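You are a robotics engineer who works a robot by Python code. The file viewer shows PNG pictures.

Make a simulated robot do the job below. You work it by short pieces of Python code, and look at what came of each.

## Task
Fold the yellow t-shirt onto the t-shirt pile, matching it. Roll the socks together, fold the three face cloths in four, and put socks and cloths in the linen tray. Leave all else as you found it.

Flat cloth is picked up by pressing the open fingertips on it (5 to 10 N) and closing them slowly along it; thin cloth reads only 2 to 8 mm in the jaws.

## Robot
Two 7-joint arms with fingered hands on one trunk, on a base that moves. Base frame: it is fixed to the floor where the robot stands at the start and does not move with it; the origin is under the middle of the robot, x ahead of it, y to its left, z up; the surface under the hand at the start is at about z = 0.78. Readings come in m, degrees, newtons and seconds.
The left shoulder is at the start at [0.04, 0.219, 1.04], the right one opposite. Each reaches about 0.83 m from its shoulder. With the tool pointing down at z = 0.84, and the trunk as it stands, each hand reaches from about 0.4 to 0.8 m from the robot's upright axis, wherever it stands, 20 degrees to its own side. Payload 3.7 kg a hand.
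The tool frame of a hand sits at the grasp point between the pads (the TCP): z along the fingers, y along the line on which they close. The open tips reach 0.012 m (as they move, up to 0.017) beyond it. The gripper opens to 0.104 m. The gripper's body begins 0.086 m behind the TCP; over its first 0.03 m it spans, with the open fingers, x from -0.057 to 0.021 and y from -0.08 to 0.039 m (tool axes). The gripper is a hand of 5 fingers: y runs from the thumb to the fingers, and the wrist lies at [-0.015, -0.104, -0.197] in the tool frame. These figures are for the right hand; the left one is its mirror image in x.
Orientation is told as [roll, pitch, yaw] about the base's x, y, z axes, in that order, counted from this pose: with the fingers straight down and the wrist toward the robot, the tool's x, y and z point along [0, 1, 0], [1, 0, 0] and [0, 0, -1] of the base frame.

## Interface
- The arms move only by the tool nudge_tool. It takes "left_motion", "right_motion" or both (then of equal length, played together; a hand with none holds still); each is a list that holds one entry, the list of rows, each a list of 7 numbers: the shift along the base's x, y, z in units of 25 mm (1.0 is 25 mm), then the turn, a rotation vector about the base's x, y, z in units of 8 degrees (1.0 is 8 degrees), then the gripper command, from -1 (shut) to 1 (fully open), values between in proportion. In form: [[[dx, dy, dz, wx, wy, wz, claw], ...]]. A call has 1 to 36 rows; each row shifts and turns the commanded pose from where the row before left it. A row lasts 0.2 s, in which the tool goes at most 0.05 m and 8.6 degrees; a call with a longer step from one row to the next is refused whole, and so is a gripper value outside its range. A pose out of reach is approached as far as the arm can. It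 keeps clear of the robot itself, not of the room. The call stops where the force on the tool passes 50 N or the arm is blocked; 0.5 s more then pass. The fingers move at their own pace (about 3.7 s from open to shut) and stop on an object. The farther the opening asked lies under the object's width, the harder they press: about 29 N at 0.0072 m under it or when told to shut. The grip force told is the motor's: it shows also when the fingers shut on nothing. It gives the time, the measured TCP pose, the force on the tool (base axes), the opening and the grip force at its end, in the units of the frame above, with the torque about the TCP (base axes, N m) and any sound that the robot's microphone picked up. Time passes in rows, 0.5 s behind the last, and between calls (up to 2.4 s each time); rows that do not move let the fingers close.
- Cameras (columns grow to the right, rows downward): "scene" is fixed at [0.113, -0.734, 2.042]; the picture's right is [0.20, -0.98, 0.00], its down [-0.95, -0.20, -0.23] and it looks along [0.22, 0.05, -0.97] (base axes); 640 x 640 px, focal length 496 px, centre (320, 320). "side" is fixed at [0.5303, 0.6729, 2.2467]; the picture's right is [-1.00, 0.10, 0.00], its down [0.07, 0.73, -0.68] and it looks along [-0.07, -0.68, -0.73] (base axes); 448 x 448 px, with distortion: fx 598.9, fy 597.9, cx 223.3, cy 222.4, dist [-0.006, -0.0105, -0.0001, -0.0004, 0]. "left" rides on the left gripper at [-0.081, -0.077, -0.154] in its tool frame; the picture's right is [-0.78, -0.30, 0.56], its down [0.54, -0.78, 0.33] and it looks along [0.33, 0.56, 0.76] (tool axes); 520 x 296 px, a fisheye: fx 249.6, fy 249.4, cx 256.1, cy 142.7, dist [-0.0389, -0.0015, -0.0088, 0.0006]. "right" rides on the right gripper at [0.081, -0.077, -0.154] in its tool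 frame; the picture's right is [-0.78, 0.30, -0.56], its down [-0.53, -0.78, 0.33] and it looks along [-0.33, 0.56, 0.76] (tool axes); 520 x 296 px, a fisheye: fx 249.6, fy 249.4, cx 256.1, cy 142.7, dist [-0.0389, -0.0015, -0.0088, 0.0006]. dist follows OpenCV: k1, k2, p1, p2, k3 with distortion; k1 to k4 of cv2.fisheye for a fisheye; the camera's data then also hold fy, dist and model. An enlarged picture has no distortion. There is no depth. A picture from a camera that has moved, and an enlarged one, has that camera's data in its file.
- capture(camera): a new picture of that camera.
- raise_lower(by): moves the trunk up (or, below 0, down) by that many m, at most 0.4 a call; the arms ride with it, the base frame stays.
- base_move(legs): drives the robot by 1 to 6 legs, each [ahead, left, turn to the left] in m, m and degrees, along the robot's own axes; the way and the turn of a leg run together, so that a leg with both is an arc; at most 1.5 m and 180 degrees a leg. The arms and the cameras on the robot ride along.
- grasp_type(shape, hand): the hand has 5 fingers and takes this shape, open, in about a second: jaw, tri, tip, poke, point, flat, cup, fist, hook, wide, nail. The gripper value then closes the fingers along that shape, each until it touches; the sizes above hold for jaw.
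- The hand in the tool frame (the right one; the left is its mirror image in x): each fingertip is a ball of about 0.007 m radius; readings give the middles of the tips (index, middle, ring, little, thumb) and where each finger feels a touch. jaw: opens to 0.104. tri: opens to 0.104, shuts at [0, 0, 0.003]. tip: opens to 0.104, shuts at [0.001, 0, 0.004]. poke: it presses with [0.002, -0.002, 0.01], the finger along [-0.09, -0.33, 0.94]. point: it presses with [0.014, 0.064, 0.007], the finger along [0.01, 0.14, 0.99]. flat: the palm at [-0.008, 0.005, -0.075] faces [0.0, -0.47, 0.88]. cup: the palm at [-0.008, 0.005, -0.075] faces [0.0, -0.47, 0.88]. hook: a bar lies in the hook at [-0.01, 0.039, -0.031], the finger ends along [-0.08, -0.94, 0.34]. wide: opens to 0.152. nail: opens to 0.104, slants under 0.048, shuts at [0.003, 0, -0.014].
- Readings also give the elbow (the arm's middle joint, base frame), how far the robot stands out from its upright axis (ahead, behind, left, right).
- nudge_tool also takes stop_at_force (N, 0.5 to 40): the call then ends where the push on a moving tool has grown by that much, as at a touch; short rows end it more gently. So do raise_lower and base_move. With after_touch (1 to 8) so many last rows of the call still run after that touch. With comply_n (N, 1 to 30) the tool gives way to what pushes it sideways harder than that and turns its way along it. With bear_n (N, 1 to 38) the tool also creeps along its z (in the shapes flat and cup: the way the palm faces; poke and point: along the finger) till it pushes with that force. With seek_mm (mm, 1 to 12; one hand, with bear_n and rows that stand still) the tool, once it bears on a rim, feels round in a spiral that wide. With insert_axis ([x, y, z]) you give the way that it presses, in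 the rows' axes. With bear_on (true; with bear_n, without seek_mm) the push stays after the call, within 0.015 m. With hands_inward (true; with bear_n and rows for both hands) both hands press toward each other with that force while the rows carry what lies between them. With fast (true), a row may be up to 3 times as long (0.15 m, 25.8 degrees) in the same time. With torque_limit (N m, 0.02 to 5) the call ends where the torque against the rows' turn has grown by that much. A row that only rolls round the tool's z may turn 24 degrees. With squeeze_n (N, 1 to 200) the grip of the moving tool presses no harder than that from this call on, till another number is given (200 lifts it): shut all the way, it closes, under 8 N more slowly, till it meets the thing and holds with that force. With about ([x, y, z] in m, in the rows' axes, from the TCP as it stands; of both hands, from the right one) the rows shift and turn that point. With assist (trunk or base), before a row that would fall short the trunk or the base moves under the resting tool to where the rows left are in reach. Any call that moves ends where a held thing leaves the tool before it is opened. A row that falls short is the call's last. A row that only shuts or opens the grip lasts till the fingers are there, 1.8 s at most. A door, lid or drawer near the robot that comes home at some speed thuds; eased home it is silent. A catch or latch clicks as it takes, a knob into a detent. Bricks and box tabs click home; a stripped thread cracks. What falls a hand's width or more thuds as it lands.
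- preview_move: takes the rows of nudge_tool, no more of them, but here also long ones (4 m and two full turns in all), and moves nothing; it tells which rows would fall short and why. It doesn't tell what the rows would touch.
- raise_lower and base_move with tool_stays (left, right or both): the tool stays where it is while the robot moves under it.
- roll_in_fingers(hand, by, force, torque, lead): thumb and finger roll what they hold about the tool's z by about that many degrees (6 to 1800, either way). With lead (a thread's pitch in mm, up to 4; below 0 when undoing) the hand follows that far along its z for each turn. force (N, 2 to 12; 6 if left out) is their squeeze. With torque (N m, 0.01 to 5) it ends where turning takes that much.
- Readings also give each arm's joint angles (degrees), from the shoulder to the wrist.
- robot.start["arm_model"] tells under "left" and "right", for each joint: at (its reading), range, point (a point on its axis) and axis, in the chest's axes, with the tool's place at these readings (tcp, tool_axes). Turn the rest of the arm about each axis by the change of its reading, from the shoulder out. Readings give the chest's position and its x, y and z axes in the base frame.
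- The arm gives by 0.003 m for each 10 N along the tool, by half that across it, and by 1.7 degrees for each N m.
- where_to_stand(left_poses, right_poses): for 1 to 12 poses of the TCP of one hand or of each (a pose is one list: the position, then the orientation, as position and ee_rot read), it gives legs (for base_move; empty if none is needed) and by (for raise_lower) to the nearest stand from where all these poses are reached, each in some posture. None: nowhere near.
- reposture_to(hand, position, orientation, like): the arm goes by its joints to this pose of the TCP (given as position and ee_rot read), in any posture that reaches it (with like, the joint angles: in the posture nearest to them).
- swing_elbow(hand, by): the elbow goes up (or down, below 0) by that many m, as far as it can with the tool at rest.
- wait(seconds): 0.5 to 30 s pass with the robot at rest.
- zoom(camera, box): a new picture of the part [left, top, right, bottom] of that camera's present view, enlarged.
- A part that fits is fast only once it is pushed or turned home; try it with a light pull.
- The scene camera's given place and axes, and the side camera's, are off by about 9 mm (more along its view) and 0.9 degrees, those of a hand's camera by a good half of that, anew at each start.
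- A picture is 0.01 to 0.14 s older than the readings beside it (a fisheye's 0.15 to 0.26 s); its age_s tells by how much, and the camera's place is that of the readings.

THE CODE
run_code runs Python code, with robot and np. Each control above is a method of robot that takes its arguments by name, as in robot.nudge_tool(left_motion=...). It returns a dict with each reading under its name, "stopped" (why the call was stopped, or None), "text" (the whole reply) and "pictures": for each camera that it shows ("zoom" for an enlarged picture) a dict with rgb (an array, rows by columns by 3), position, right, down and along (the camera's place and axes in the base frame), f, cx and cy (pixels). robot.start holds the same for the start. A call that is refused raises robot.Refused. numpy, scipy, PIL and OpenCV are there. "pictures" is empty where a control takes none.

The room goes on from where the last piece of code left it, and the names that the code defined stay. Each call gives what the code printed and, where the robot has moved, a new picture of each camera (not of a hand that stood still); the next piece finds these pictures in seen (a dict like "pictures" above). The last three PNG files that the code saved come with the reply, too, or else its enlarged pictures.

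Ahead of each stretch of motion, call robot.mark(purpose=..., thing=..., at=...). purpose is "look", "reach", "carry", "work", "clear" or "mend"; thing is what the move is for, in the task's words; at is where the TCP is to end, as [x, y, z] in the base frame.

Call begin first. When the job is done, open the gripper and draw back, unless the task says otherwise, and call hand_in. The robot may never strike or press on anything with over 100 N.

Request:
begin()

```text
The code runs in /workdir/runs/start0.
time: 0.0
left_position: [0.5875, -0.0263, 0.9126]
left_ee_rot: [0.3, 0.4, -0.1]
left_force: [0.0, 0.0, 0.0]
left_wrist_torque: [0.0, 0.0, 0.0]
left_width: 0.1036
left_grip_force: 0.0
left_shape: jaw
left_fingertips: [[-0.006, 0.0583, 0.0028], [0.0113, 0.0588, 0.004], [0.0284, 0.0598, 0.0002], [0.0427, 0.0567, -0.019], [0.0001, -0.0597, 0.0023]]
left_joint angles: [77.0, 2.6, -55.5, 76.5, 33.9, -98.7, 52.9]
left_elbow: [0.3519, 0.217, 0.979]
right_position: [0.3878, -0.4101, 0.951]
right_ee_rot: [-0.2, -0.2, 0.1]
right_force: [0.0, 0.0, 0.0]
right_wrist_torque: [0.0, 0.0, 0.0]
right_width: 0.1036
right_grip_force: 0.0
right_shape: jaw
right_fingertips: [[0.0063, 0.0587, 0.0036], [-0.0108, 0.0594, 0.0036], [-0.0283, 0.059, 0.0], [-0.0433, 0.0569, -0.0191], [-0.0003, -0.0587, 0.0017]]
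right_joint angles: [33.3, 107.4, -20.8, 121.4, 92.7, -60.1, 27.9]
right_elbow: [0.0071, -0.5239, 1.1239]
trunk travel left (down, up): [-0.277, 0.194]
robot x, y, heading: [0.0003, -0.003, 0.1]
stands out: [0.67, 0.41, 0.29, 0.6]
chest position: [0.0012, -0.0023, 1.0391]
chest axes: [[1.0, 0.0, -0.0011], [0.0, 1.0, 0.0021], [0.0011, -0.0021, 1.0]]
at 0 s; pictures: scene, right, left, side
```

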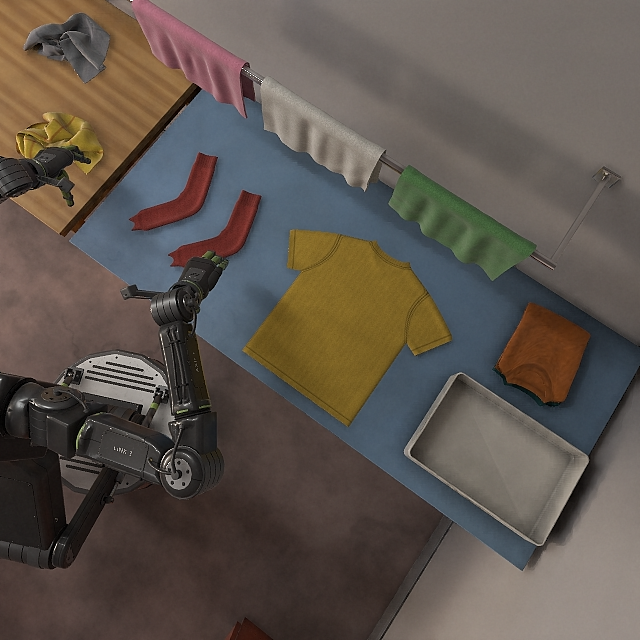

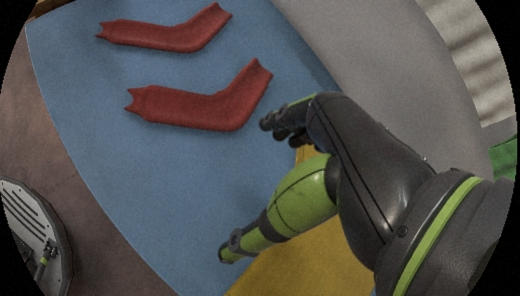

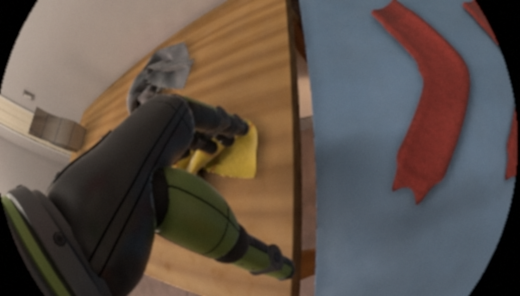

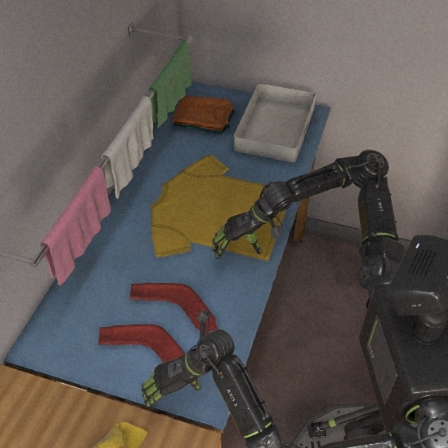

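```python
import numpy as np, cv2, json
from PIL import Image
print(robot.start.keys())
for k,v in robot.start['pictures'].items():
    print(k,{a:(b if a!='rgb' else b.shape) for a,b in v.items()})
print(robot.start['arm_model'])
z1=robot.zoom(camera='scene',box=[460,270,640,450])
z2=robot.zoom(camera='scene',box=[230,200,470,440])
z3=robot.zoom(camera='scene',box=[110,0,570,300])
for z in (z1,z2,z3):
    print({a:(b if a!='rgb' else b.shape) for a,b in z['pictures']['zoom'].items()})
```

```text
dict_keys(['stopped', 'text', 'time', 'left_position', 'left_ee_rot', 'left_force', 'left_wrist_torque', 'left_width', 'left_grip_force', 'left_shape', 'left_fingertips', 'left_joint angles', 'left_elbow', 'right_position', 'right_ee_rot', 'right_force', 'right_wrist_torque', 'right_width', 'right_grip_force', 'right_shape', 'right_fingertips', 'right_joint angles', 'right_elbow', 'trunk travel left (down, up)', 'robot x, y, heading', 'stands out', 'chest position', 'chest axes', 'pictures', 'arm_model'])
scene {'position': array([ 0.113, -0.734,  2.042]), 'right': array([ 0.2039, -0.979 ,  0.    ]), 'down': array([-0.9535, -0.1985, -0.2266]), 'along': array([ 0.2218,  0.0462, -0.974 ]), 'f': 495.7, 'cx': 320.0, 'cy': 320.0, 'age_s': 0.046, 'rgb': (640, 640, 3)}
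right {'position': array([ 0.3101, -0.3285,  1.104 ]), 'right': array([ 0.2951, -0.7746,  0.5595]), 'down': array([-0.7747, -0.5366, -0.3343]), 'along': array([ 0.5592, -0.3347, -0.7585]), 'f': 249.6, 'cx': 256.1, 'cy': 142.7, 'fy': 249.4, 'dist': array([-0.0389, -0.0015, -0.0088,  0.0006]), 'model': 'fisheye', 'age_s': 0.219, 'rgb': (296, 520, 3)}
left {'position': array([ 0.5108, -0.108 ,  1.0669]), 'right': array([-0.3014, -0.772 , -0.5597]), 'down': array([-0.7775,  0.5388, -0.3245]), 'along': array([ 0.5521,  0.3374, -0.7625]), 'f': 249.6, 'cx': 256.1, 'cy': 142.7, 'fy': 249.4, 'dist': array([-0.0389, -0.0015, -0.0088,  0.0006]), 'model': 'fisheye', 'age_s': 0.23, 'rgb': (296, 520, 3)}
side {'position': array([0.5303, 0.6729, 2.2467]), 'right': array([-0.9951,  0.0991,  0.    ]), 'down': array([ 0.0725,  0.7281, -0.6817]), 'along': array([-0.0675, -0.6783, -0.7317]), 'f': 598.9, 'cx': 223.3, 'cy': 222.4, 'fy': 597.9, 'dist': array([-0.006 , -0.0105, -0.0001, -0.0004,  0.    ]), 'model': 'radial', 'age_s': 0.027, 'rgb': (448, 448, 3)}
{'left': {'at': [76.98, 2.58, -55.53, 76.54, 33.93, -98.75, 52.88], 'range': [[-66.0, 170.0], [-23.0, 147.0], [-147.0, 147.0], [2.0, 144.0], [-164.0, 164.0], [-115.0, 115.0], [-172.0, 172.0]], 'point': [[0.0388, 0.1528, 0.0003], [0.0388, 0.2214, 0.0002], [0.1315, 0.2256, -0.0212], [0.3509, 0.219, -0.06], [0.4052, 0.1497, -0.0221], [0.4818, -0.0075, 0.0731], [0.5147, -0.0075, 0.029]], 'axis': [[0.0, -1.0, 0.0021], [0.2241, 0.0021, 0.9746], [-0.9736, -0.0445, 0.224], [-0.16, -0.5671, -0.808], [-0.385, 0.7895, -0.4779], [-0.6401, -0.6015, -0.4779], [-0.5985, 0.0004, 0.8011]], 'slides': [False, False, False, False, False, False, False], 'tcp': [0.5854, -0.0225, -0.1246], 'tool_axes': [[0.0023, 1.0, 0.0012], [1.0, -0.0023, -0.0041], [-0.0041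, 0.0012, -1.0]]}, 'right': {'at': [33.27, 107.4, -20.81, 121.44, 92.74, -60.1, 27.86], 'range': [[-66.0, 170.0], [-23.0, 147.0], [-147.0, 147.0], [2.0, 144.0], [-164.0, 164.0], [-115.0, 115.0], [-172.0, 172.0]], 'point': [[0.0388, -0.1484, 0.001], [0.0388, -0.2169, 0.0011], [0.0232, -0.3077, 0.0251], [0.006, -0.5216, 0.0856], [0.0987, -0.5008, 0.0984], [0.2801, -0.4197, 0.1115], [0.3134, -0.4199, 0.0677]], 'axis': [[0.0, -1.0, 0.0021], [-0.8355, -0.0012, -0.5495], [-0.1643, -0.9537, 0.2519], [-0.1934, 0.2815, 0.9399], [0.911, 0.4073, 0.0654], [0.3732, -0.8813, 0.2899], [0.6064, -0.0047, -0.7951]], 'slides': [False, False, False, False, False, False, False], 'tcp': [0.3856, -0.4059, -0.0853], 'tool_axes': [[-0.0018, 1.0, -0.0073], [1.0, 0.0018, 0.0058], [0.0058, -0.0073, -1.0]]}}
{'position': array([ 0.113, -0.734,  2.042]), 'right': array([ 0.2039, -0.979 ,  0.    ]), 'down': array([-0.9535, -0.1985, -0.2266]), 'along': array([ 0.2218,  0.0462, -0.974 ]), 'f': 1762.4, 'cx': -497.8, 'cy': 177.8, 'age_s': 0.046, 'rgb': (640, 640, 3)}
{'position': array([ 0.113, -0.734,  2.042]), 'right': array([ 0.2039, -0.979 ,  0.    ]), 'down': array([-0.9535, -0.1985, -0.2266]), 'along': array([ 0.2218,  0.0462, -0.974 ]), 'f': 1321.8, 'cx': 240.0, 'cy': 320.0, 'age_s': 0.046, 'rgb': (640, 640, 3)}
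{'position': array([ 0.113, -0.734,  2.042]), 'right': array([ 0.2039, -0.979 ,  0.    ]), 'down': array([-0.9535, -0.1985, -0.2266]), 'along': array([ 0.2218,  0.0462, -0.974 ]), 'f': 689.6, 'cx': 292.2, 'cy': 445.2, 'age_s': 0.046, 'rgb': (640, 640, 3)}
at 0 s; pictures: 002_zoom.png, 003_zoom.png, 004_zoom.png
```

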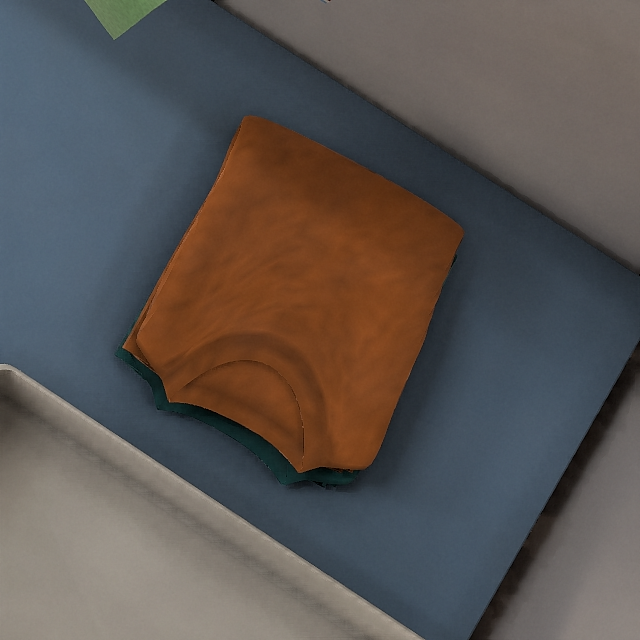

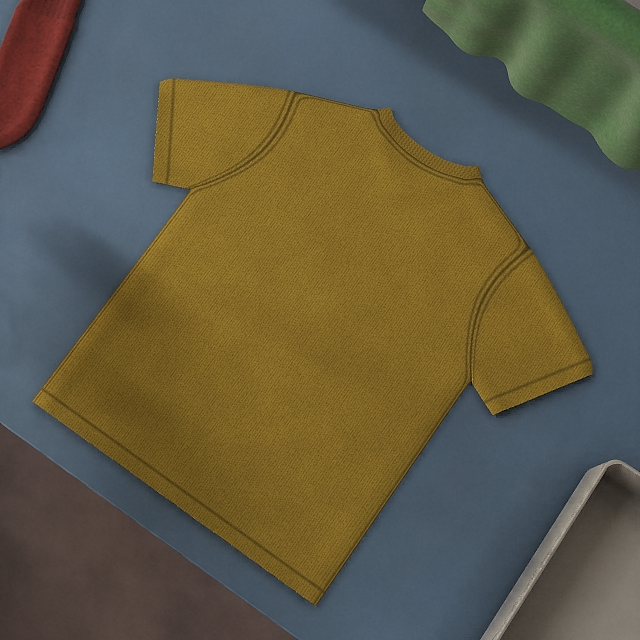

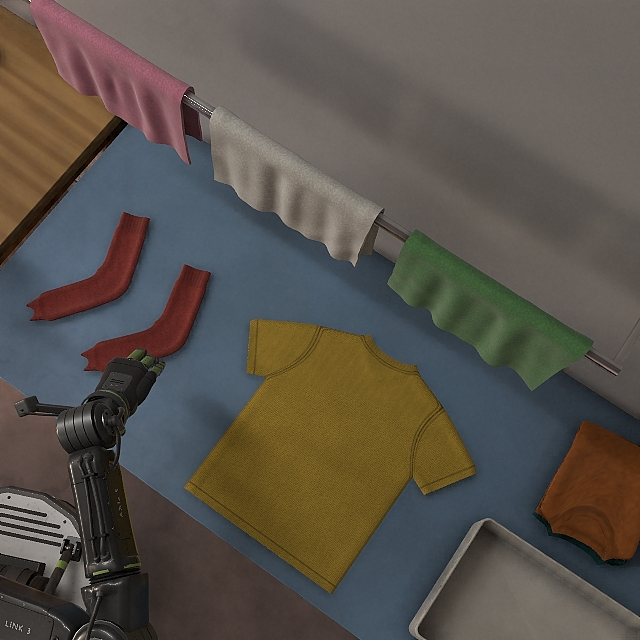

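```python
import numpy as np, cv2
from PIL import Image
from scipy.spatial.transform import Rotation as Rot
np.set_printoptions(precision=4,suppress=True,linewidth=160)
def camR(c): 
    return np.array([c['right'],c['down'],c['along']],float)
def proj(c,P):
    P=np.atleast_2d(np.array(P,float)); Q=(P-c['position'])@camR(c).T
    fx=c['f']; fy=c.get('fy',fx); m=c.get('model')
    if m=='fisheye':
        r=np.hypot(Q[:,0],Q[:,1]); th=np.arctan2(r,Q[:,2]); k=c['dist']
        td=th*(1+k[0]*th**2+k[1]*th**4+k[2]*th**6+k[3]*th**8)
        s=td/np.maximum(r,1e-9); x=Q[:,0]*s; y=Q[:,1]*s
        x=np.where(th>1.45,1e3,x)
    else:
        x=Q[:,0]/Q[:,2]; y=Q[:,1]/Q[:,2]
        if m=='radial':
            k1,k2,p1,p2,k3=c['dist']; r2=x*x+y*y; s=1+k1*r2+k2*r2*r2+k3*r2**3
            x,y=x*s+2*p1*x*y+p2*(r2+2*x*x), y*s+p1*(r2+2*y*y)+2*p2*x*y
    return np.stack([fx*x+c['cx'],fy*y+c['cy']],1)
def ray(c,uv):
    fx=c['f']; fy=c.get('fy',fx); m=c.get('model')
    x=(uv[0]-c['cx'])/fx; y=(uv[1]-c['cy'])/fy
    if m=='fisheye':
        td=np.hypot(x,y); th=td; k=c['dist']
        for _ in range(30): th=td/(1+k[0]*th**2+k[1]*th**4+k[2]*th**6+k[3]*th**8)
        d=np.array([np.sin(th)*x/max(td,1e-9),np.sin(th)*y/max(td,1e-9),np.cos(th)])
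    elif m=='radial':
        p=cv2.undistortPoints(np.array([[uv]],float),np.array([[fx,0,c['cx']],[0,fy,c['cy']],[0,0,1]]),np.array(c['dist'],float))[0,0]
        d=np.array([p[0],p[1],1])
    else: d=np.array([x,y,1])
    d=camR(c).T@d; return d/np.linalg.norm(d)
def onz(c,uv,z=0.78):
    d=ray(c,uv); t=(z-c['position'][2])/d[2]; return c['position']+t*d
def tri(*obs):
    A=np.zeros((3,3)); b=np.zeros(3)
    for c,uv in obs:
        d=ray(c,uv); M=np.eye(3)-np.outer(d,d); A+=M; b+=M@c['position']
    p=np.linalg.solve(A,b)
    return p,[round(float(np.linalg.norm(np.cross(ray(c,uv),p-c['position']))),4) for c,uv in obs]
def zoom(cam,box): return robot.zoom(camera=cam,box=[int(b) for b in box])['pictures']['zoom']
def save(img,name): Image.fromarray(img).save(name)
S0=robot.start['pictures']['scene']; D0=robot.start['pictures']['side']
for uv in [(68,241),(200,90),(525,571),(640,346)]:
    print(uv,onz(S0,uv))
zs1=zoom('side',[160,70,340,250]); zs2=zoom('side',[20,10,240,300]); zs3=zoom('side',[0,228,260,448])
for z in (zs1,zs2,zs3): print({a:(b if a!='rgb' else b.shape) for a,b in z.items()})
```

```text
(68, 241) [0.4764 0.0404 0.78  ]
(200, 90) [ 1.0061 -0.1889  0.78  ]
(525, 571) [-0.0918 -1.2663  0.78  ]
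(640, 346) [ 0.5014 -1.4972  0.78  ]
{'position': array([0.5303, 0.6729, 2.2467]), 'right': array([-0.9951,  0.0991,  0.    ]), 'down': array([ 0.0725,  0.7281, -0.6817]), 'along': array([-0.0675, -0.6783, -0.7317]), 'f': 1487.2, 'cx': 157.4, 'cy': 379.3, 'age_s': 0.027, 'rgb': (448, 448, 3)}
{'position': array([0.5303, 0.6729, 2.2467]), 'right': array([-0.9951,  0.0991,  0.    ]), 'down': array([ 0.0725,  0.7281, -0.6817]), 'along': array([-0.0675, -0.6783, -0.7317]), 'f': 922.2, 'cx': 352.4, 'cy': 328.1, 'age_s': 0.027, 'rgb': (448, 448, 3)}
{'position': array([0.5303, 0.6729, 2.2467]), 'right': array([-0.9951,  0.0991,  0.    ]), 'down': array([ 0.0725,  0.7281, -0.6817]), 'along': array([-0.0675, -0.6783, -0.7317]), 'f': 1029.9, 'cx': 384.6, 'cy': 54.3, 'age_s': 0.027, 'rgb': (448, 448, 3)}
at 0 s; pictures: 005_zoom.png, 006_zoom.png, 007_zoom.png
```

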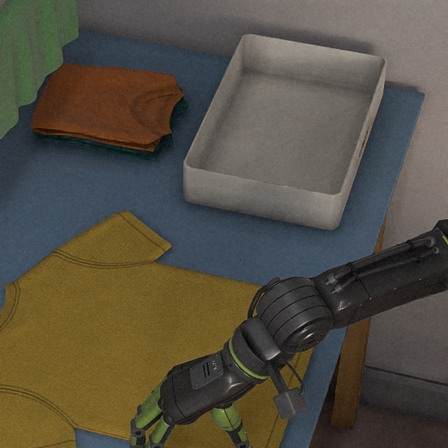

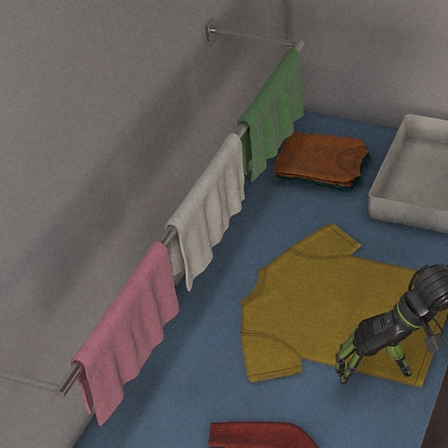

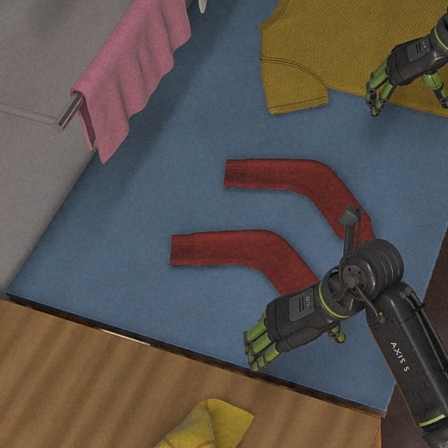

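```python
Z1,Z2,Z3=[z['pictures']['zoom'] for z in (z1,z2,z3)]
za=zoom('scene',[110,130,280,300]); zb=zoom('scene',[390,360,610,580]); zc=zoom('scene',[0,0,220,260])
for z in (za,zb,zc): print({a:(b if a!='rgb' else b.shape) for a,b in z.items() if a in('f','cx','cy','rgb')})
pairs=[((Z2,(160,80)),(zs3,(268,114))),((Z2,(152,182)),(zs3,(328,104))),((Z2,(594,374)),(zs1,(127,210))),((Z2,(495,416)),(zs1,(172,246))),((Z2,(471,383)),(zs1,(156,262))),((Z2,(33,402)),(zs2,(424,388))),
((S0,(200,90)),(zs3,(6,296))),((S0,(68,241)),(zs3,(386,412))),((S0,(525,571)),(zs1,(425,92)))]
for a,b in pairs: print(tri(a,b),onz(*a),onz(*b))
```

```text
{'f': 1866.0, 'cx': 790.6, 'cy': 715.3, 'rgb': (640, 640, 3)}
{'f': 1441.9, 'cx': -203.6, 'cy': -116.4, 'rgb': (640, 640, 3)}
{'f': 1220.1, 'cx': 787.7, 'cy': 787.7, 'rgb': (640, 640, 3)}
(array([ 0.6235, -0.5449,  0.7961]), [0.0004, 0.0004]) [ 0.6306 -0.5426  0.78  ] [ 0.6242 -0.5582  0.78  ]
(array([ 0.5147, -0.56  ,  0.7947]), [0.0023, 0.0023]) [ 0.5217 -0.5586  0.78  ] [ 0.5124 -0.5713  0.78  ]
(array([ 0.4101, -1.0159,  0.8009]), [0.0027, 0.0027]) [ 0.4178 -1.0216  0.78  ] [ 0.406  -1.0385  0.78  ]
(array([ 0.3515, -0.9302,  0.8001]), [0.0022, 0.0022]) [ 0.3575 -0.9342  0.78  ] [ 0.3471 -0.9513  0.78  ]
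(array([ 0.3783, -0.9029,  0.7964]), [0.0029, 0.0029]) [ 0.3847 -0.9062  0.78  ] [ 0.3739 -0.919   0.78  ]
(array([ 0.273 , -0.496 ,  0.7938]), [0.0053, 0.0053]) [ 0.28   -0.4949  0.78  ] [ 0.2656 -0.5052  0.78  ]
(array([ 1.0202, -0.1982,  0.7973]), [0.0226, 0.0226]) [ 1.0061 -0.1889  0.78  ] [ 1.049  -0.2217  0.78  ]
(array([0.4686, 0.0333, 0.7933]), [0.0041, 0.0041]) [0.4764 0.0404 0.78  ] [0.4642 0.0288 0.78  ]
(array([-0.0922, -1.2552,  0.8034]), [0.0044, 0.0044]) [-0.0918 -1.2663  0.78  ] [-0.1066 -1.2854  0.78  ]
at 0 s; pictures: 008_zoom.png, 009_zoom.png, 010_zoom.png
```

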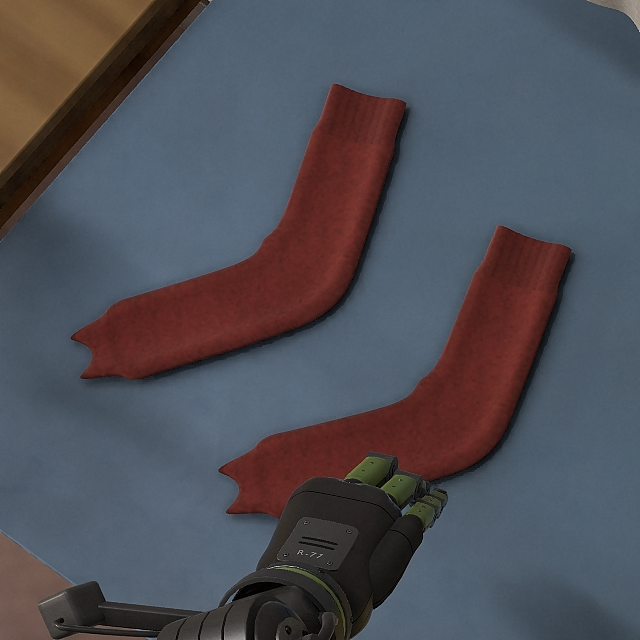

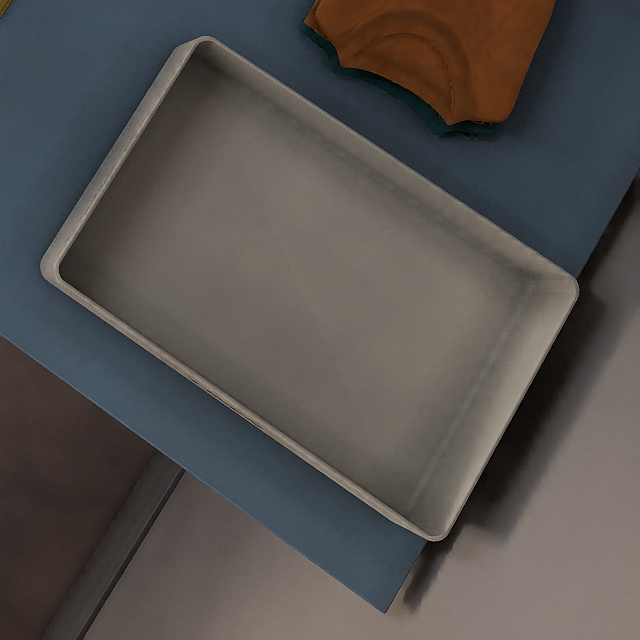

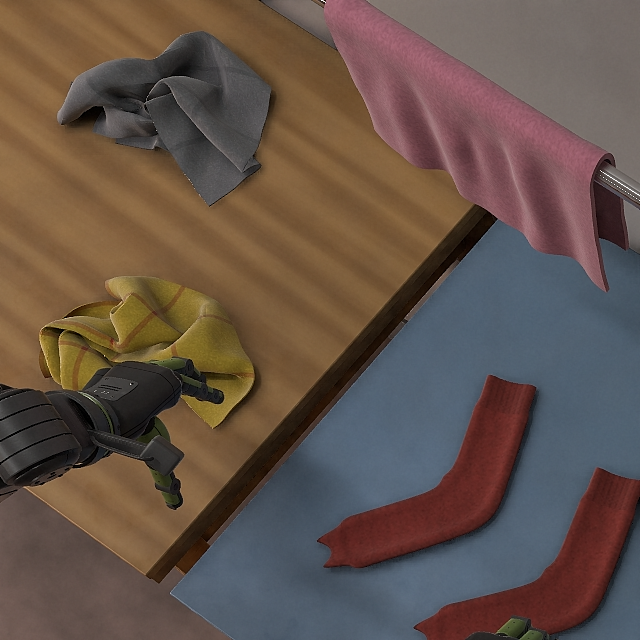

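```python
R0=robot.start['pictures']['right']; L0=robot.start['pictures']['left']
zr=zoom('right',[80,0,300,150]); zl=zoom('left',[330,0,520,220])
for z in (zr,zl): print({a:(b if a!='rgb' else b.shape) for a,b in z.items()})
for a,b in [((za,(71,337)),(R0,(100,23))),((za,(80,377)),(R0,(95,36))),((za,(334,83)),(R0,(217,3))),((za,(405,102)),(R0,(232,15))),((za,(499,225)),(R0,(256,58))),((za,(571,249)),(R0,(273,76))),((za,(218,470)),(R0,(125,88))),((za,(226,512)),(R0,(124,110))),
 ((za,(71,337)),(L0,(391,190))),((za,(80,377)),(L0,(418,203))),((za,(334,83)),(L0,(373,11))),((R0,(100,23)),(L0,(391,190))),((R0,(95,36)),(L0,(418,203))),((R0,(217,3)),(L0,(373,11)))]:
    print(tri(a,b),onz(*a),onz(*b))
```

```text
{'position': array([ 0.3101, -0.3285,  1.104 ]), 'right': array([ 0.2951, -0.7746,  0.5595]), 'down': array([-0.7747, -0.5366, -0.3343]), 'along': array([ 0.5592, -0.3347, -0.7585]), 'f': 403.9, 'cx': 437.3, 'cy': 429.9, 'age_s': 0.219, 'rgb': (520, 520, 3)}
{'position': array([ 0.5108, -0.108 ,  1.0669]), 'right': array([-0.3014, -0.772 , -0.5597]), 'down': array([-0.7775,  0.5388, -0.3245]), 'along': array([ 0.5521,  0.3374, -0.7625]), 'f': 121.3, 'cx': 259.8, 'cy': 259.8, 'age_s': 0.23, 'rgb': (520, 520, 3)}
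(array([ 0.5739, -0.1069,  0.774 ]), [0.0065, 0.0065]) [ 0.5705 -0.1031  0.78  ] [ 0.5693 -0.1181  0.78  ]
(array([ 0.5449, -0.1229,  0.7741]), [0.0069, 0.0069]) [ 0.5418 -0.1185  0.78  ] [ 0.5409 -0.1341  0.78  ]
(array([ 0.7991, -0.2496,  0.7941]), [0.0063, 0.0063]) [ 0.8093 -0.2375  0.78  ] [ 0.8161 -0.2525  0.78  ]
(array([ 0.799 , -0.2989,  0.7888]), [0.0019, 0.0019]) [ 0.8047 -0.2938  0.78  ] [ 0.8109 -0.2998  0.78  ]
(array([ 0.7095, -0.395 ,  0.7998]), [0.0028, 0.0028]) [ 0.7209 -0.3871  0.78  ] [ 0.7324 -0.4013  0.78  ]
(array([ 0.7062, -0.4476,  0.7918]), [0.0014, 0.0014]) [ 0.7129 -0.4437  0.78  ] [ 0.7196 -0.4529  0.78  ]
(array([ 0.4865, -0.2456,  0.7978]), [0.0028, 0.0028]) [ 0.4934 -0.2358  0.78  ] [ 0.4948 -0.2435  0.78  ]
(array([ 0.4502, -0.2682,  0.8178]), [0.0044, 0.0044]) [ 0.4639 -0.25    0.78  ] [ 0.4646 -0.264   0.78  ]
(array([ 0.5579, -0.1145,  0.8048]), [0.0037, 0.0037]) [ 0.5705 -0.1031  0.78  ] [ 0.5586 -0.1137  0.78  ]
(array([ 0.5287, -0.1326,  0.8112]), [0.0027, 0.0027]) [ 0.5418 -0.1185  0.78  ] [ 0.5281 -0.1343  0.78  ]
(array([ 0.7903, -0.2498,  0.8006]), [0.0072, 0.0072]) [ 0.8093 -0.2375  0.78  ] [ 0.8017 -0.2613  0.78  ]
(array([ 0.562 , -0.1173,  0.7837]), [0.0053, 0.0053]) [ 0.5693 -0.1181  0.78  ] [ 0.5586 -0.1137  0.78  ]
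(array([ 0.5309, -0.1366,  0.7889]), [0.0045, 0.0045]) [ 0.5409 -0.1341  0.78  ] [ 0.5281 -0.1343  0.78  ]
(array([ 0.7901, -0.2554,  0.7943]), [0.0022, 0.0022]) [ 0.8161 -0.2525  0.78  ] [ 0.8017 -0.2613  0.78  ]
at 0 s; pictures: 011_zoom.png, 012_zoom.png
```

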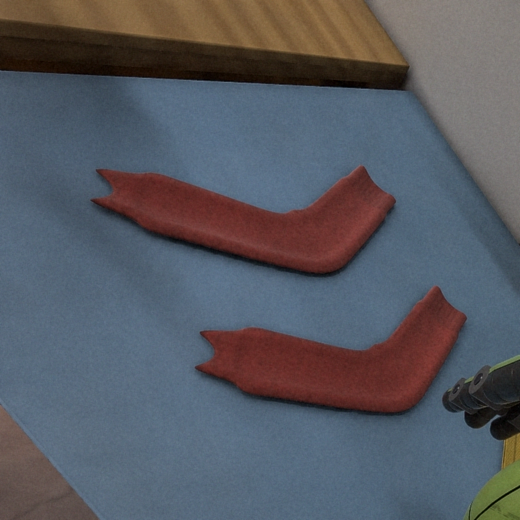

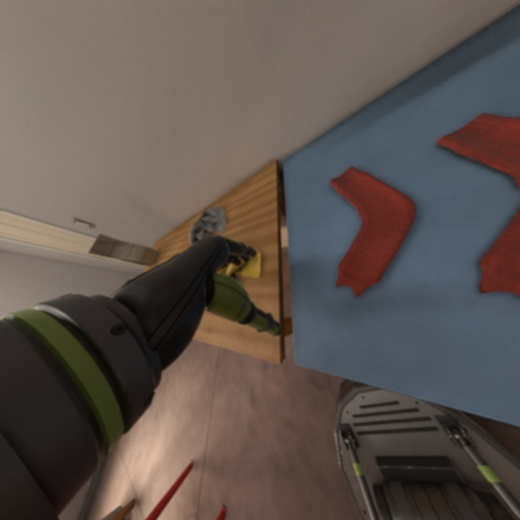

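```python
R_home=np.array([[0,1,0],[1,0,0],[0,0,-1]],float).T
def toolR(rpy): return Rot.from_euler('xyz',rpy,degrees=True).as_matrix()@R_home
def tips(r,h):
    return np.array(r[h+'_position'])+np.array(r[h+'_fingertips'])@toolR(r[h+'_ee_rot']).T
st=robot.start
def overlay(z,P,col=(255,0,0),r=3):
    im=np.ascontiguousarray(z['rgb'].copy())
    for p in proj(z,P): cv2.circle(im,(int(round(p[0])),int(round(p[1]))),r,col,1)
    return im
h1=zoom('scene',[10,130,110,230]); h2=zoom('side',[200,195,280,275]); h3=zoom('side',[130,335,210,415]); h4=zoom('scene',[160,230,260,330])
im=np.hstack([overlay(h1,tips(st,'left')),overlay(h4,tips(st,'right'))]); save(im,'a.png')
im=np.hstack([overlay(h2,tips(st,'right')),overlay(h3,tips(st,'left'))]); save(im,'b.png')
print(proj(h1,tips(st,'left')),proj(h4,tips(st,'right')),proj(h2,tips(st,'right')),proj(h3,tips(st,'left')),sep='\n')
```

```text
[[520.9151 227.6797]
 [480.7157 219.9542]
 [435.6233 204.4004]
 [374.7668 177.7208]
 [410.2953 492.6848]]
[[322.7696 203.7327]
 [368.7564 210.8864]
 [413.228  217.7647]
 [442.3408 213.3601]
 [256.8338 512.3523]]
[[ 84.2663 343.0703]
 [ 79.8098 317.2736]
 [ 77.4322 286.49  ]
 [ 78.5927 239.4809]
 [313.453  313.2343]]
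[[ 95.3574 307.9494]
 [ 94.8868 346.2294]
 [ 92.0461 379.3263]
 [ 95.1656 389.0805]
 [367.8837 294.9532]]
at 0 s; pictures: a.png, b.png
```

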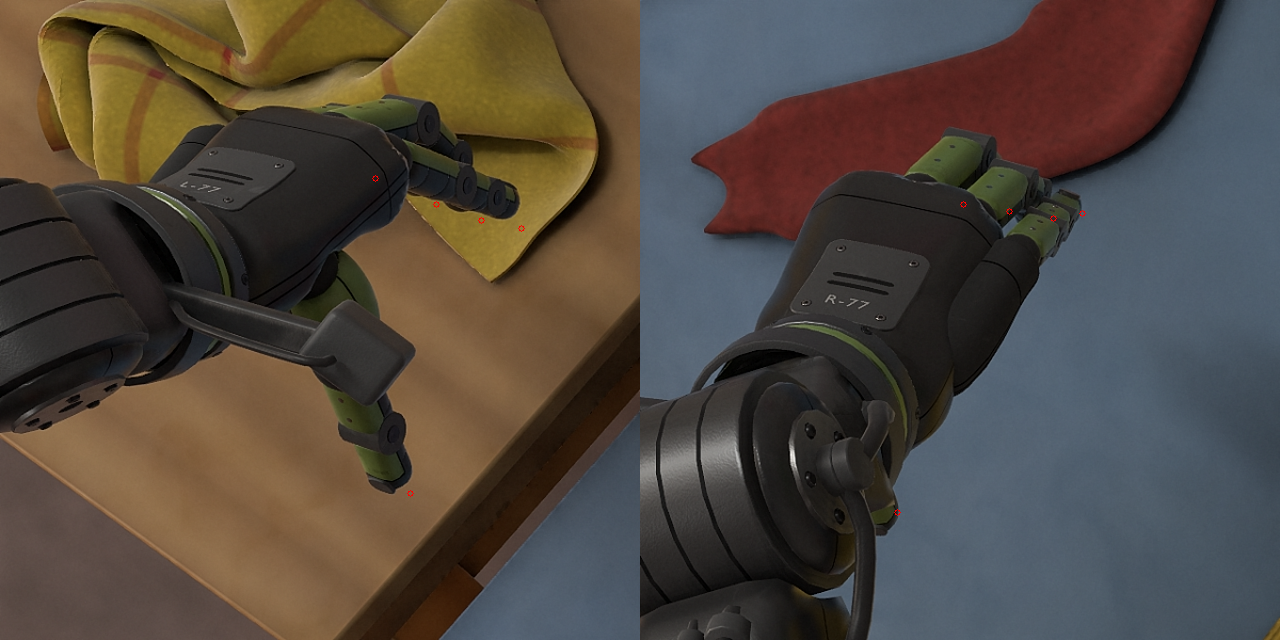

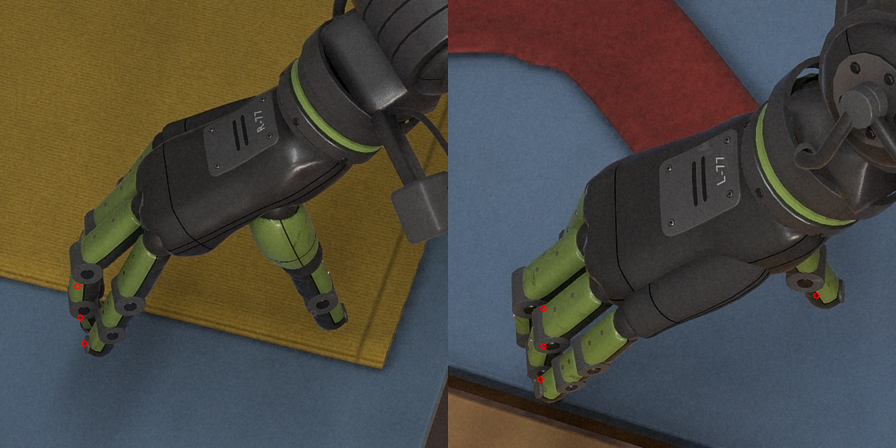

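```python
from scipy.optimize import least_squares
def corr(c,x):
    c=dict(c); Rr=Rot.from_rotvec(x[3:]).as_matrix()
    c['position']=np.array(c['position'])+x[:3]
    for k in('right','down','along'): c[k]=Rr@np.array(c[k])
    return c
camid={'s':0,'d':1,'r':2,'l':3}
# points: (on table height offset or None, observations)
pts=[
 (0.003,[('s',Z2,(160,80)),('d',zs3,(268,114))]),(0.003,[('s',Z2,(152,182)),('d',zs3,(328,104))]),
 (0.003,[('s',Z2,(594,374)),('d',zs1,(127,210))]),(0.003,[('s',Z2,(495,416)),('d',zs1,(172,246))]),
 (0.003,[('s',Z2,(471,383)),('d',zs1,(156,262))]),(0.003,[('s',Z2,(33,402)),('d',h2,(384,368))]),
 (0.0,[('s',zc,(170,592)),('l',zl,(294,365))]),(0.0,[('s',zb,(386,613)),('d',zs1,(425,92))]),
 (0.004,[('s',za,(71,337)),('r',zr,(96,170)),('l',L0,(391,190))]),(0.004,[('s',za,(80,377)),('r',zr,(91,200)),('l',L0,(418,203))]),
 (0.006,[('s',za,(334,83)),('r',zr,(361,166)),('l',L0,(373,11)),('d',zs3,(170,264))]),(0.006,[('s',za,(405,102)),('r',zr,(396,201)),('d',zs3,(171,235))]),
 (0.006,[('s',za,(499,225)),('r',zr,(436,287)),('d',zs3,(223,186))]),(0.006,[('s',za,(571,249)),('r',zr,(467,318)),('d',zs3,(225,160))]),
 (0.004,[('s',za,(218,470)),('r',zr,(200,332))]),(0.004,[('s',za,(226,512)),('r',zr,(196,366))]),
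]
tl,tr=tips(st,'left'),tips(st,'right')
known=[('s',h1,(503,203),tl[0]),('s',h1,(392,474),tl[4]),('d',h2,(98,342),tr[0]),('d',h2,(334,316),tr[4]),('d',h3,(384,294),tl[4]),('s',h4,(240,516),tr[4])]
def angres(c,uv,P):
    d=ray(c,uv); v=P-c['position']; return np.cross(d,v)
def res(x):
    cx=x[:24].reshape(4,6); zt=x[24]; P=x[25:].reshape(-1,2); out=[]
    for i,(sp,sr) in enumerate([(0.007,0.6),(0.007,0.6),(0.005,0.5),(0.005,0.5)]):
        out+=list(cx[i,:3]/sp)+list(cx[i,3:]/np.radians(sr))
    for (dz,ob),p in zip(pts,P):
        for k,c,uv in ob: out+=list(angres(corr(c,cx[camid[k]]),uv,np.r_[p,zt+dz])/0.002)
    for k,c,uv,p in known: out+=list(angres(corr(c,cx[camid[k]]),uv,p)/0.003)
    return np.array(out)
x0=np.r_[np.zeros(24),0.785,np.ravel([onz(ob[0][1],ob[0][2],0.785)[:2] for _,ob in pts])]
sol=least_squares(res,x0); CX=sol.x[:24].reshape(4,6); print(sol.cost,sol.x[24]); print(CX[:,:3],np.degrees(CX[:,3:]))
print(np.sqrt(np.diag(np.linalg.inv(sol.jac.T@sol.jac)))[24:31])
ZT=sol.x[24]
def S(c): return corr(c,CX[0])
def D(c): return corr(c,CX[1])
FL=onz(S(zc),(170,592),ZT); FR=onz(S(zb),(386,613),ZT); BR=onz(S(Z1),(640,277),ZT); BL=onz(corr(zr,CX[2]),(411,91),ZT)
print(FL,FR,BR,BL)
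e=FL-FR; print(np.linalg.norm(e),np.degrees(np.arctan2(-e[0],e[1])))
```

```text
14.900870322105881 0.7836192698579804
[[ 0.0046  0.0032  0.0024]
 [-0.0012 -0.0055 -0.001 ]
 [-0.0032  0.0013  0.003 ]
 [ 0.0065  0.0001 -0.0057]] [[-0.567   0.1598  0.3414]
 [ 0.1174 -0.1693  0.2628]
 [ 0.3178  0.1866 -0.2911]
 [-0.0559 -0.2849  0.5131]]
[0.0028 0.0025 0.0026 0.0024 0.0026 0.0035 0.0042]
[0.4722 0.0251 0.7836] [-0.0889 -1.2733  0.7836] [ 0.5037 -1.5077  0.7836] [ 1.0502 -0.2254  0.7836]
1.4144204821432034 -23.368081687479425
at 0 s; pictures: none, as the robot has not moved
```

```python
YAW=-23.4
ca,sa=np.cos(np.radians(YAW)),np.sin(np.radians(YAW))
EA=np.array([ca,sa,0]); EB=np.array([-sa,ca,0])   # a: toward the wall, b: to the left
def W(a,b,z=None): return a*EA+b*EB+np.array([0,0,ZT if z is None else z])
def T(p): p=np.array(p,float); return np.array([p@EA,p@EB,p[2]])
print(T(FL),T(FR),T(BR),T(BL))
def ortho(c,a0,a1,b0,b1,z=None,res=0.001,grid=0.05,name=None,marks=()):
    z=ZT if z is None else z
    A=np.arange(a1,a0,-res); B=np.arange(b1,b0,-res)
    AA,BB=np.meshgrid(A,B,indexing='ij')
    P=AA.reshape(-1,1)*EA+BB.reshape(-1,1)*EB+np.array([0,0,z])
    uv=proj(c,P).astype(np.float32).reshape(len(A),len(B),2)
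    im=cv2.remap(np.ascontiguousarray(c['rgb']),uv[...,0],uv[...,1],cv2.INTER_CUBIC)
    raw=im.copy()
    if grid:
        ov=im.copy()
        for a in np.arange(np.ceil(a0/grid)*grid,a1,grid):
            y=int(round((a1-a)/res)); cv2.line(ov,(0,y),(im.shape[1],y),(255,255,255),1)
        for b in np.arange(np.ceil(b0/grid)*grid,b1,grid):
            x=int(round((b1-b)/res)); cv2.line(ov,(x,0),(x,im.shape[0]),(255,255,255),1)
        im=cv2.addWeighted(ov,0.22,im,0.78,0)
        for a in np.arange(np.ceil(a0/grid)*grid,a1,grid):
            y=int(round((a1-a)/res)); cv2.putText(im,'%.2f'%a,(2,y-2),0,0.38,(255,255,255),1,cv2.LINE_AA)
        for b in np.arange(np.ceil(b0/grid)*grid,b1,grid):
            x=int(round((b1-b)/res)); cv2.putText(im,'%.2f'%b,(x+2,im.shape[0]-4),0,0.36,(255,255,255),1,cv2.LINE_AA)
    for m in marks: cv2.circle(im,(int(round((b1-m[1])/res)),int(round((a1-m[0])/res))),4,(255,0,255),1,cv2.LINE_AA)
    if name: save(im,name)
    return im if name is None else raw
def top(a0,a1,b0,b1,z=None,res=0.0007,name='top.png',cam='scene',**k):
    c0=S(S0) if cam=='scene' else D(D0)
    uv=proj(c0,[W(a,b,z) for a in(a0,a1) for b in (b0,b1)])
    n=640 if cam=='scene' else 448
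    box=np.clip([uv[:,0].min(),uv[:,1].min(),uv[:,0].max()+1,uv[:,1].max()+1],0,n)
    zz=zoom(cam,box); zz=S(zz) if cam=='scene' else D(zz)
    ortho(zz,a0,a1,b0,b1,z,res,name=name,**k); return zz
ortho(S(S0),0.2,1.15,-1.35,0.45,res=0.0014,grid=0.1,name='a.png')
_=top(0.38,1.0,-0.8,-0.15,name='b.png')
_=top(0.38,1.1,-1.3,-0.7,z=ZT+0.03,name='c.png')
```

```text
[0.4234 0.2105 0.7836] [ 0.4242 -1.2039  0.7836] [ 1.061  -1.1837  0.7836] [1.0534 0.2102 0.7836]
at 0 s; pictures: a.png, b.png, c.png
```

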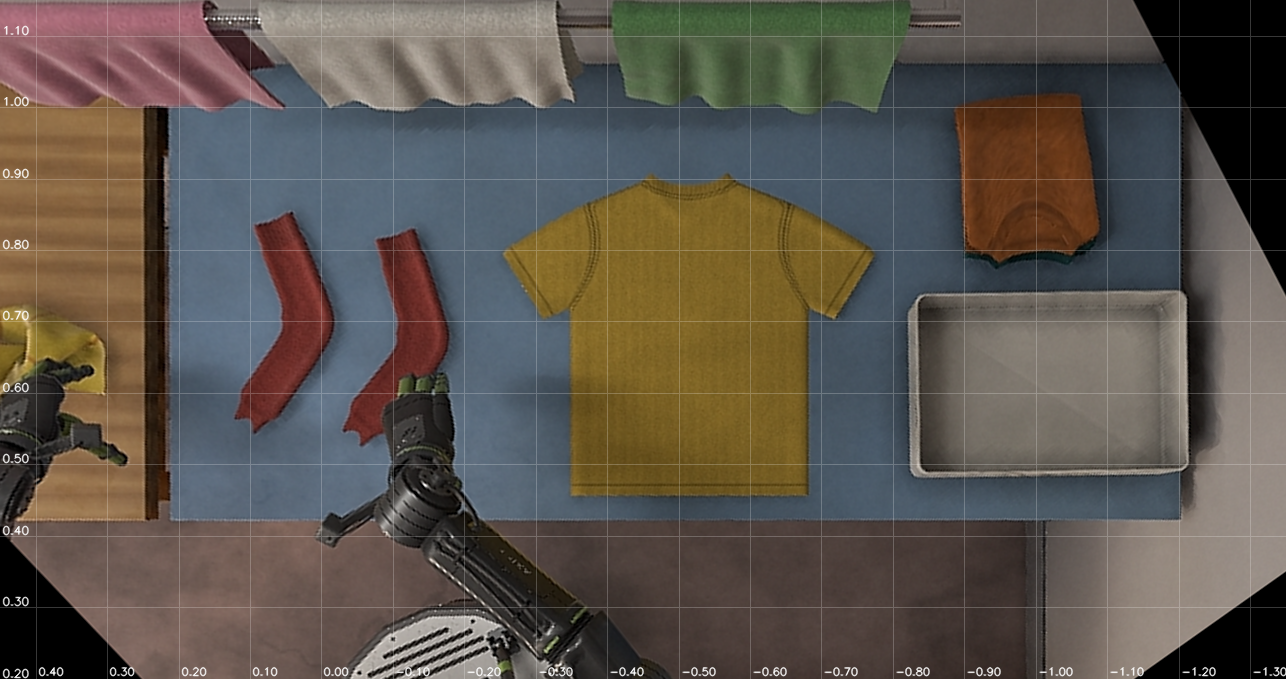

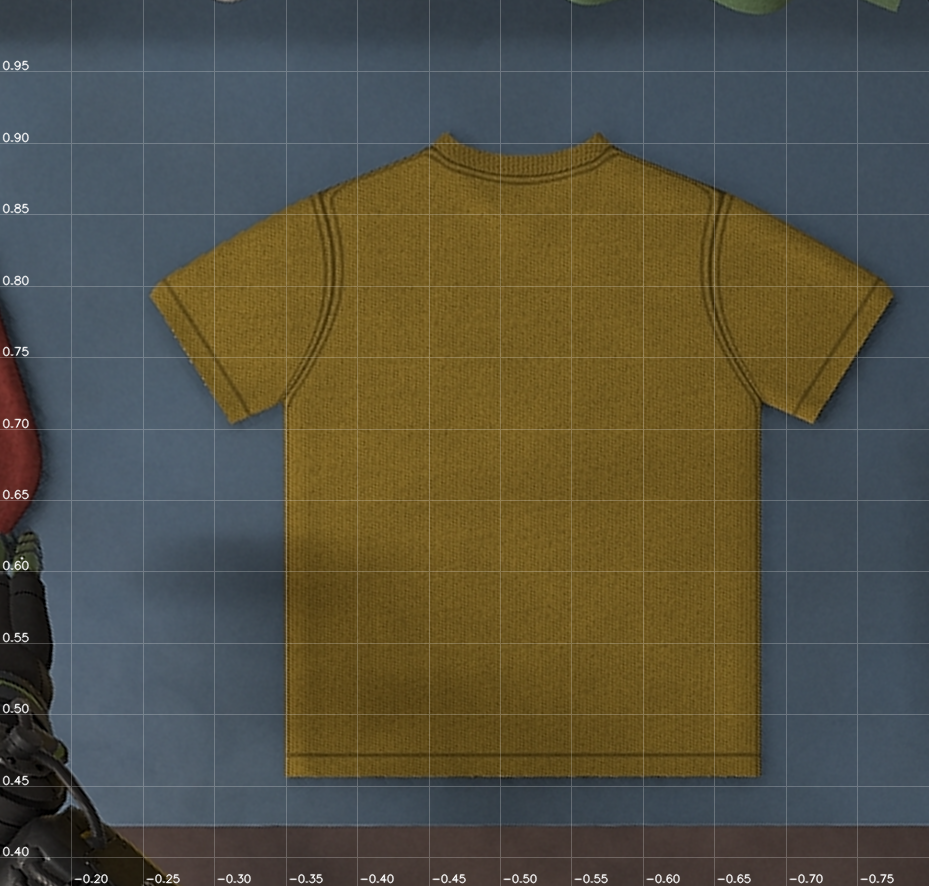

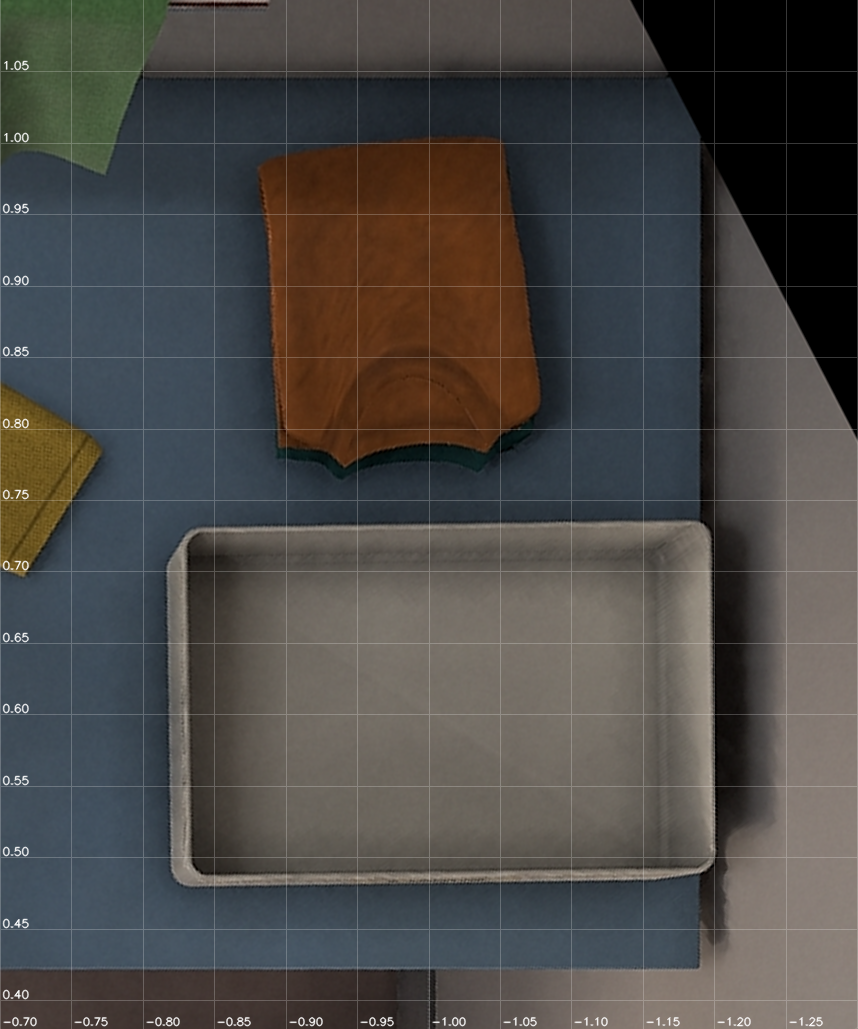

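```python
def tt(*ob):
    p,e=tri(*ob); return T(p),e
print('rail end',tt((S(Z3),(618,371)),(D(zs2),(302,44))))
print('wall base',T(onz(S(zb),(42,638),0)),T(onz(S(zb),(155,452),0)))
print('tray corners',tt((S(zb),(200,38)),(D(zs1),(186,165))),tt((S(zb),(54,272)),(D(zs1),(339,199))),tt((S(zb),(578,284)),(D(zs1),(246,35))),tt((S(zb),(443,540)),(D(zs1),(385,58))))
print('pile collar',tt((S(Z1),(170,402)),(D(zs1),(171,130))),tt((S(Z1),(301,472)),(D(zs1),(184,94))),tt((S(Z1),(245,117)),(D(zs1),(32,129))),tt((S(Z1),(463,230)),(D(zs1),(62,66))))
print('wood corner',tt((S(zc),(147,575)),(D(zs3),(383,416))))
g1=zoom('scene',[375,150,560,300]); g2=zoom('scene',[240,60,400,210]); g3=zoom('scene',[120,0,270,140])
d1=zoom('side',[125,25,225,135]); d2=zoom('side',[80,85,190,205]); d3=zoom('side',[20,160,140,295])
save(np.hstack([g1['rgb'],cv2.resize(d1['rgb'],(640,640),interpolation=cv2.INTER_CUBIC)]),'a.png')
save(np.hstack([g2['rgb'],cv2.resize(d2['rgb'],(640,640),interpolation=cv2.INTER_CUBIC)]),'b.png')
save(np.hstack([g3['rgb'],cv2.resize(d3['rgb'],(640,640),interpolation=cv2.INTER_CUBIC)]),'c.png')
```

```text
rail end (array([ 0.859 , -0.7947,  1.243 ]), [0.0007, 0.0007])
wall base [ 0.1543 -1.2133  0.    ] [ 0.4325 -1.2113  0.    ]
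tray corners (array([ 0.7134, -0.823 ,  0.8564]), [0.001, 0.001]) (array([ 0.4855, -0.829 ,  0.8461]), [0.0009, 0.0009]) (array([ 0.7218, -1.1751,  0.8528]), [0.0004, 0.0004]) (array([ 0.4931, -1.1821,  0.8522]), [0.0001, 0.0001])
pile collar (array([ 0.7735, -0.9413,  0.8192]), [0.0015, 0.0015]) (array([ 0.7846, -1.041 ,  0.8154]), [0.0003, 0.0003]) (array([ 0.982 , -0.8811,  0.8167]), [0.0004, 0.0004]) (array([ 0.997, -1.049,  0.819]), [0.0019, 0.0019])
wood corner (array([0.4215, 0.2292, 0.8051]), [0.0017, 0.0017])
at 0 s; pictures: a.png, b.png, c.png
```

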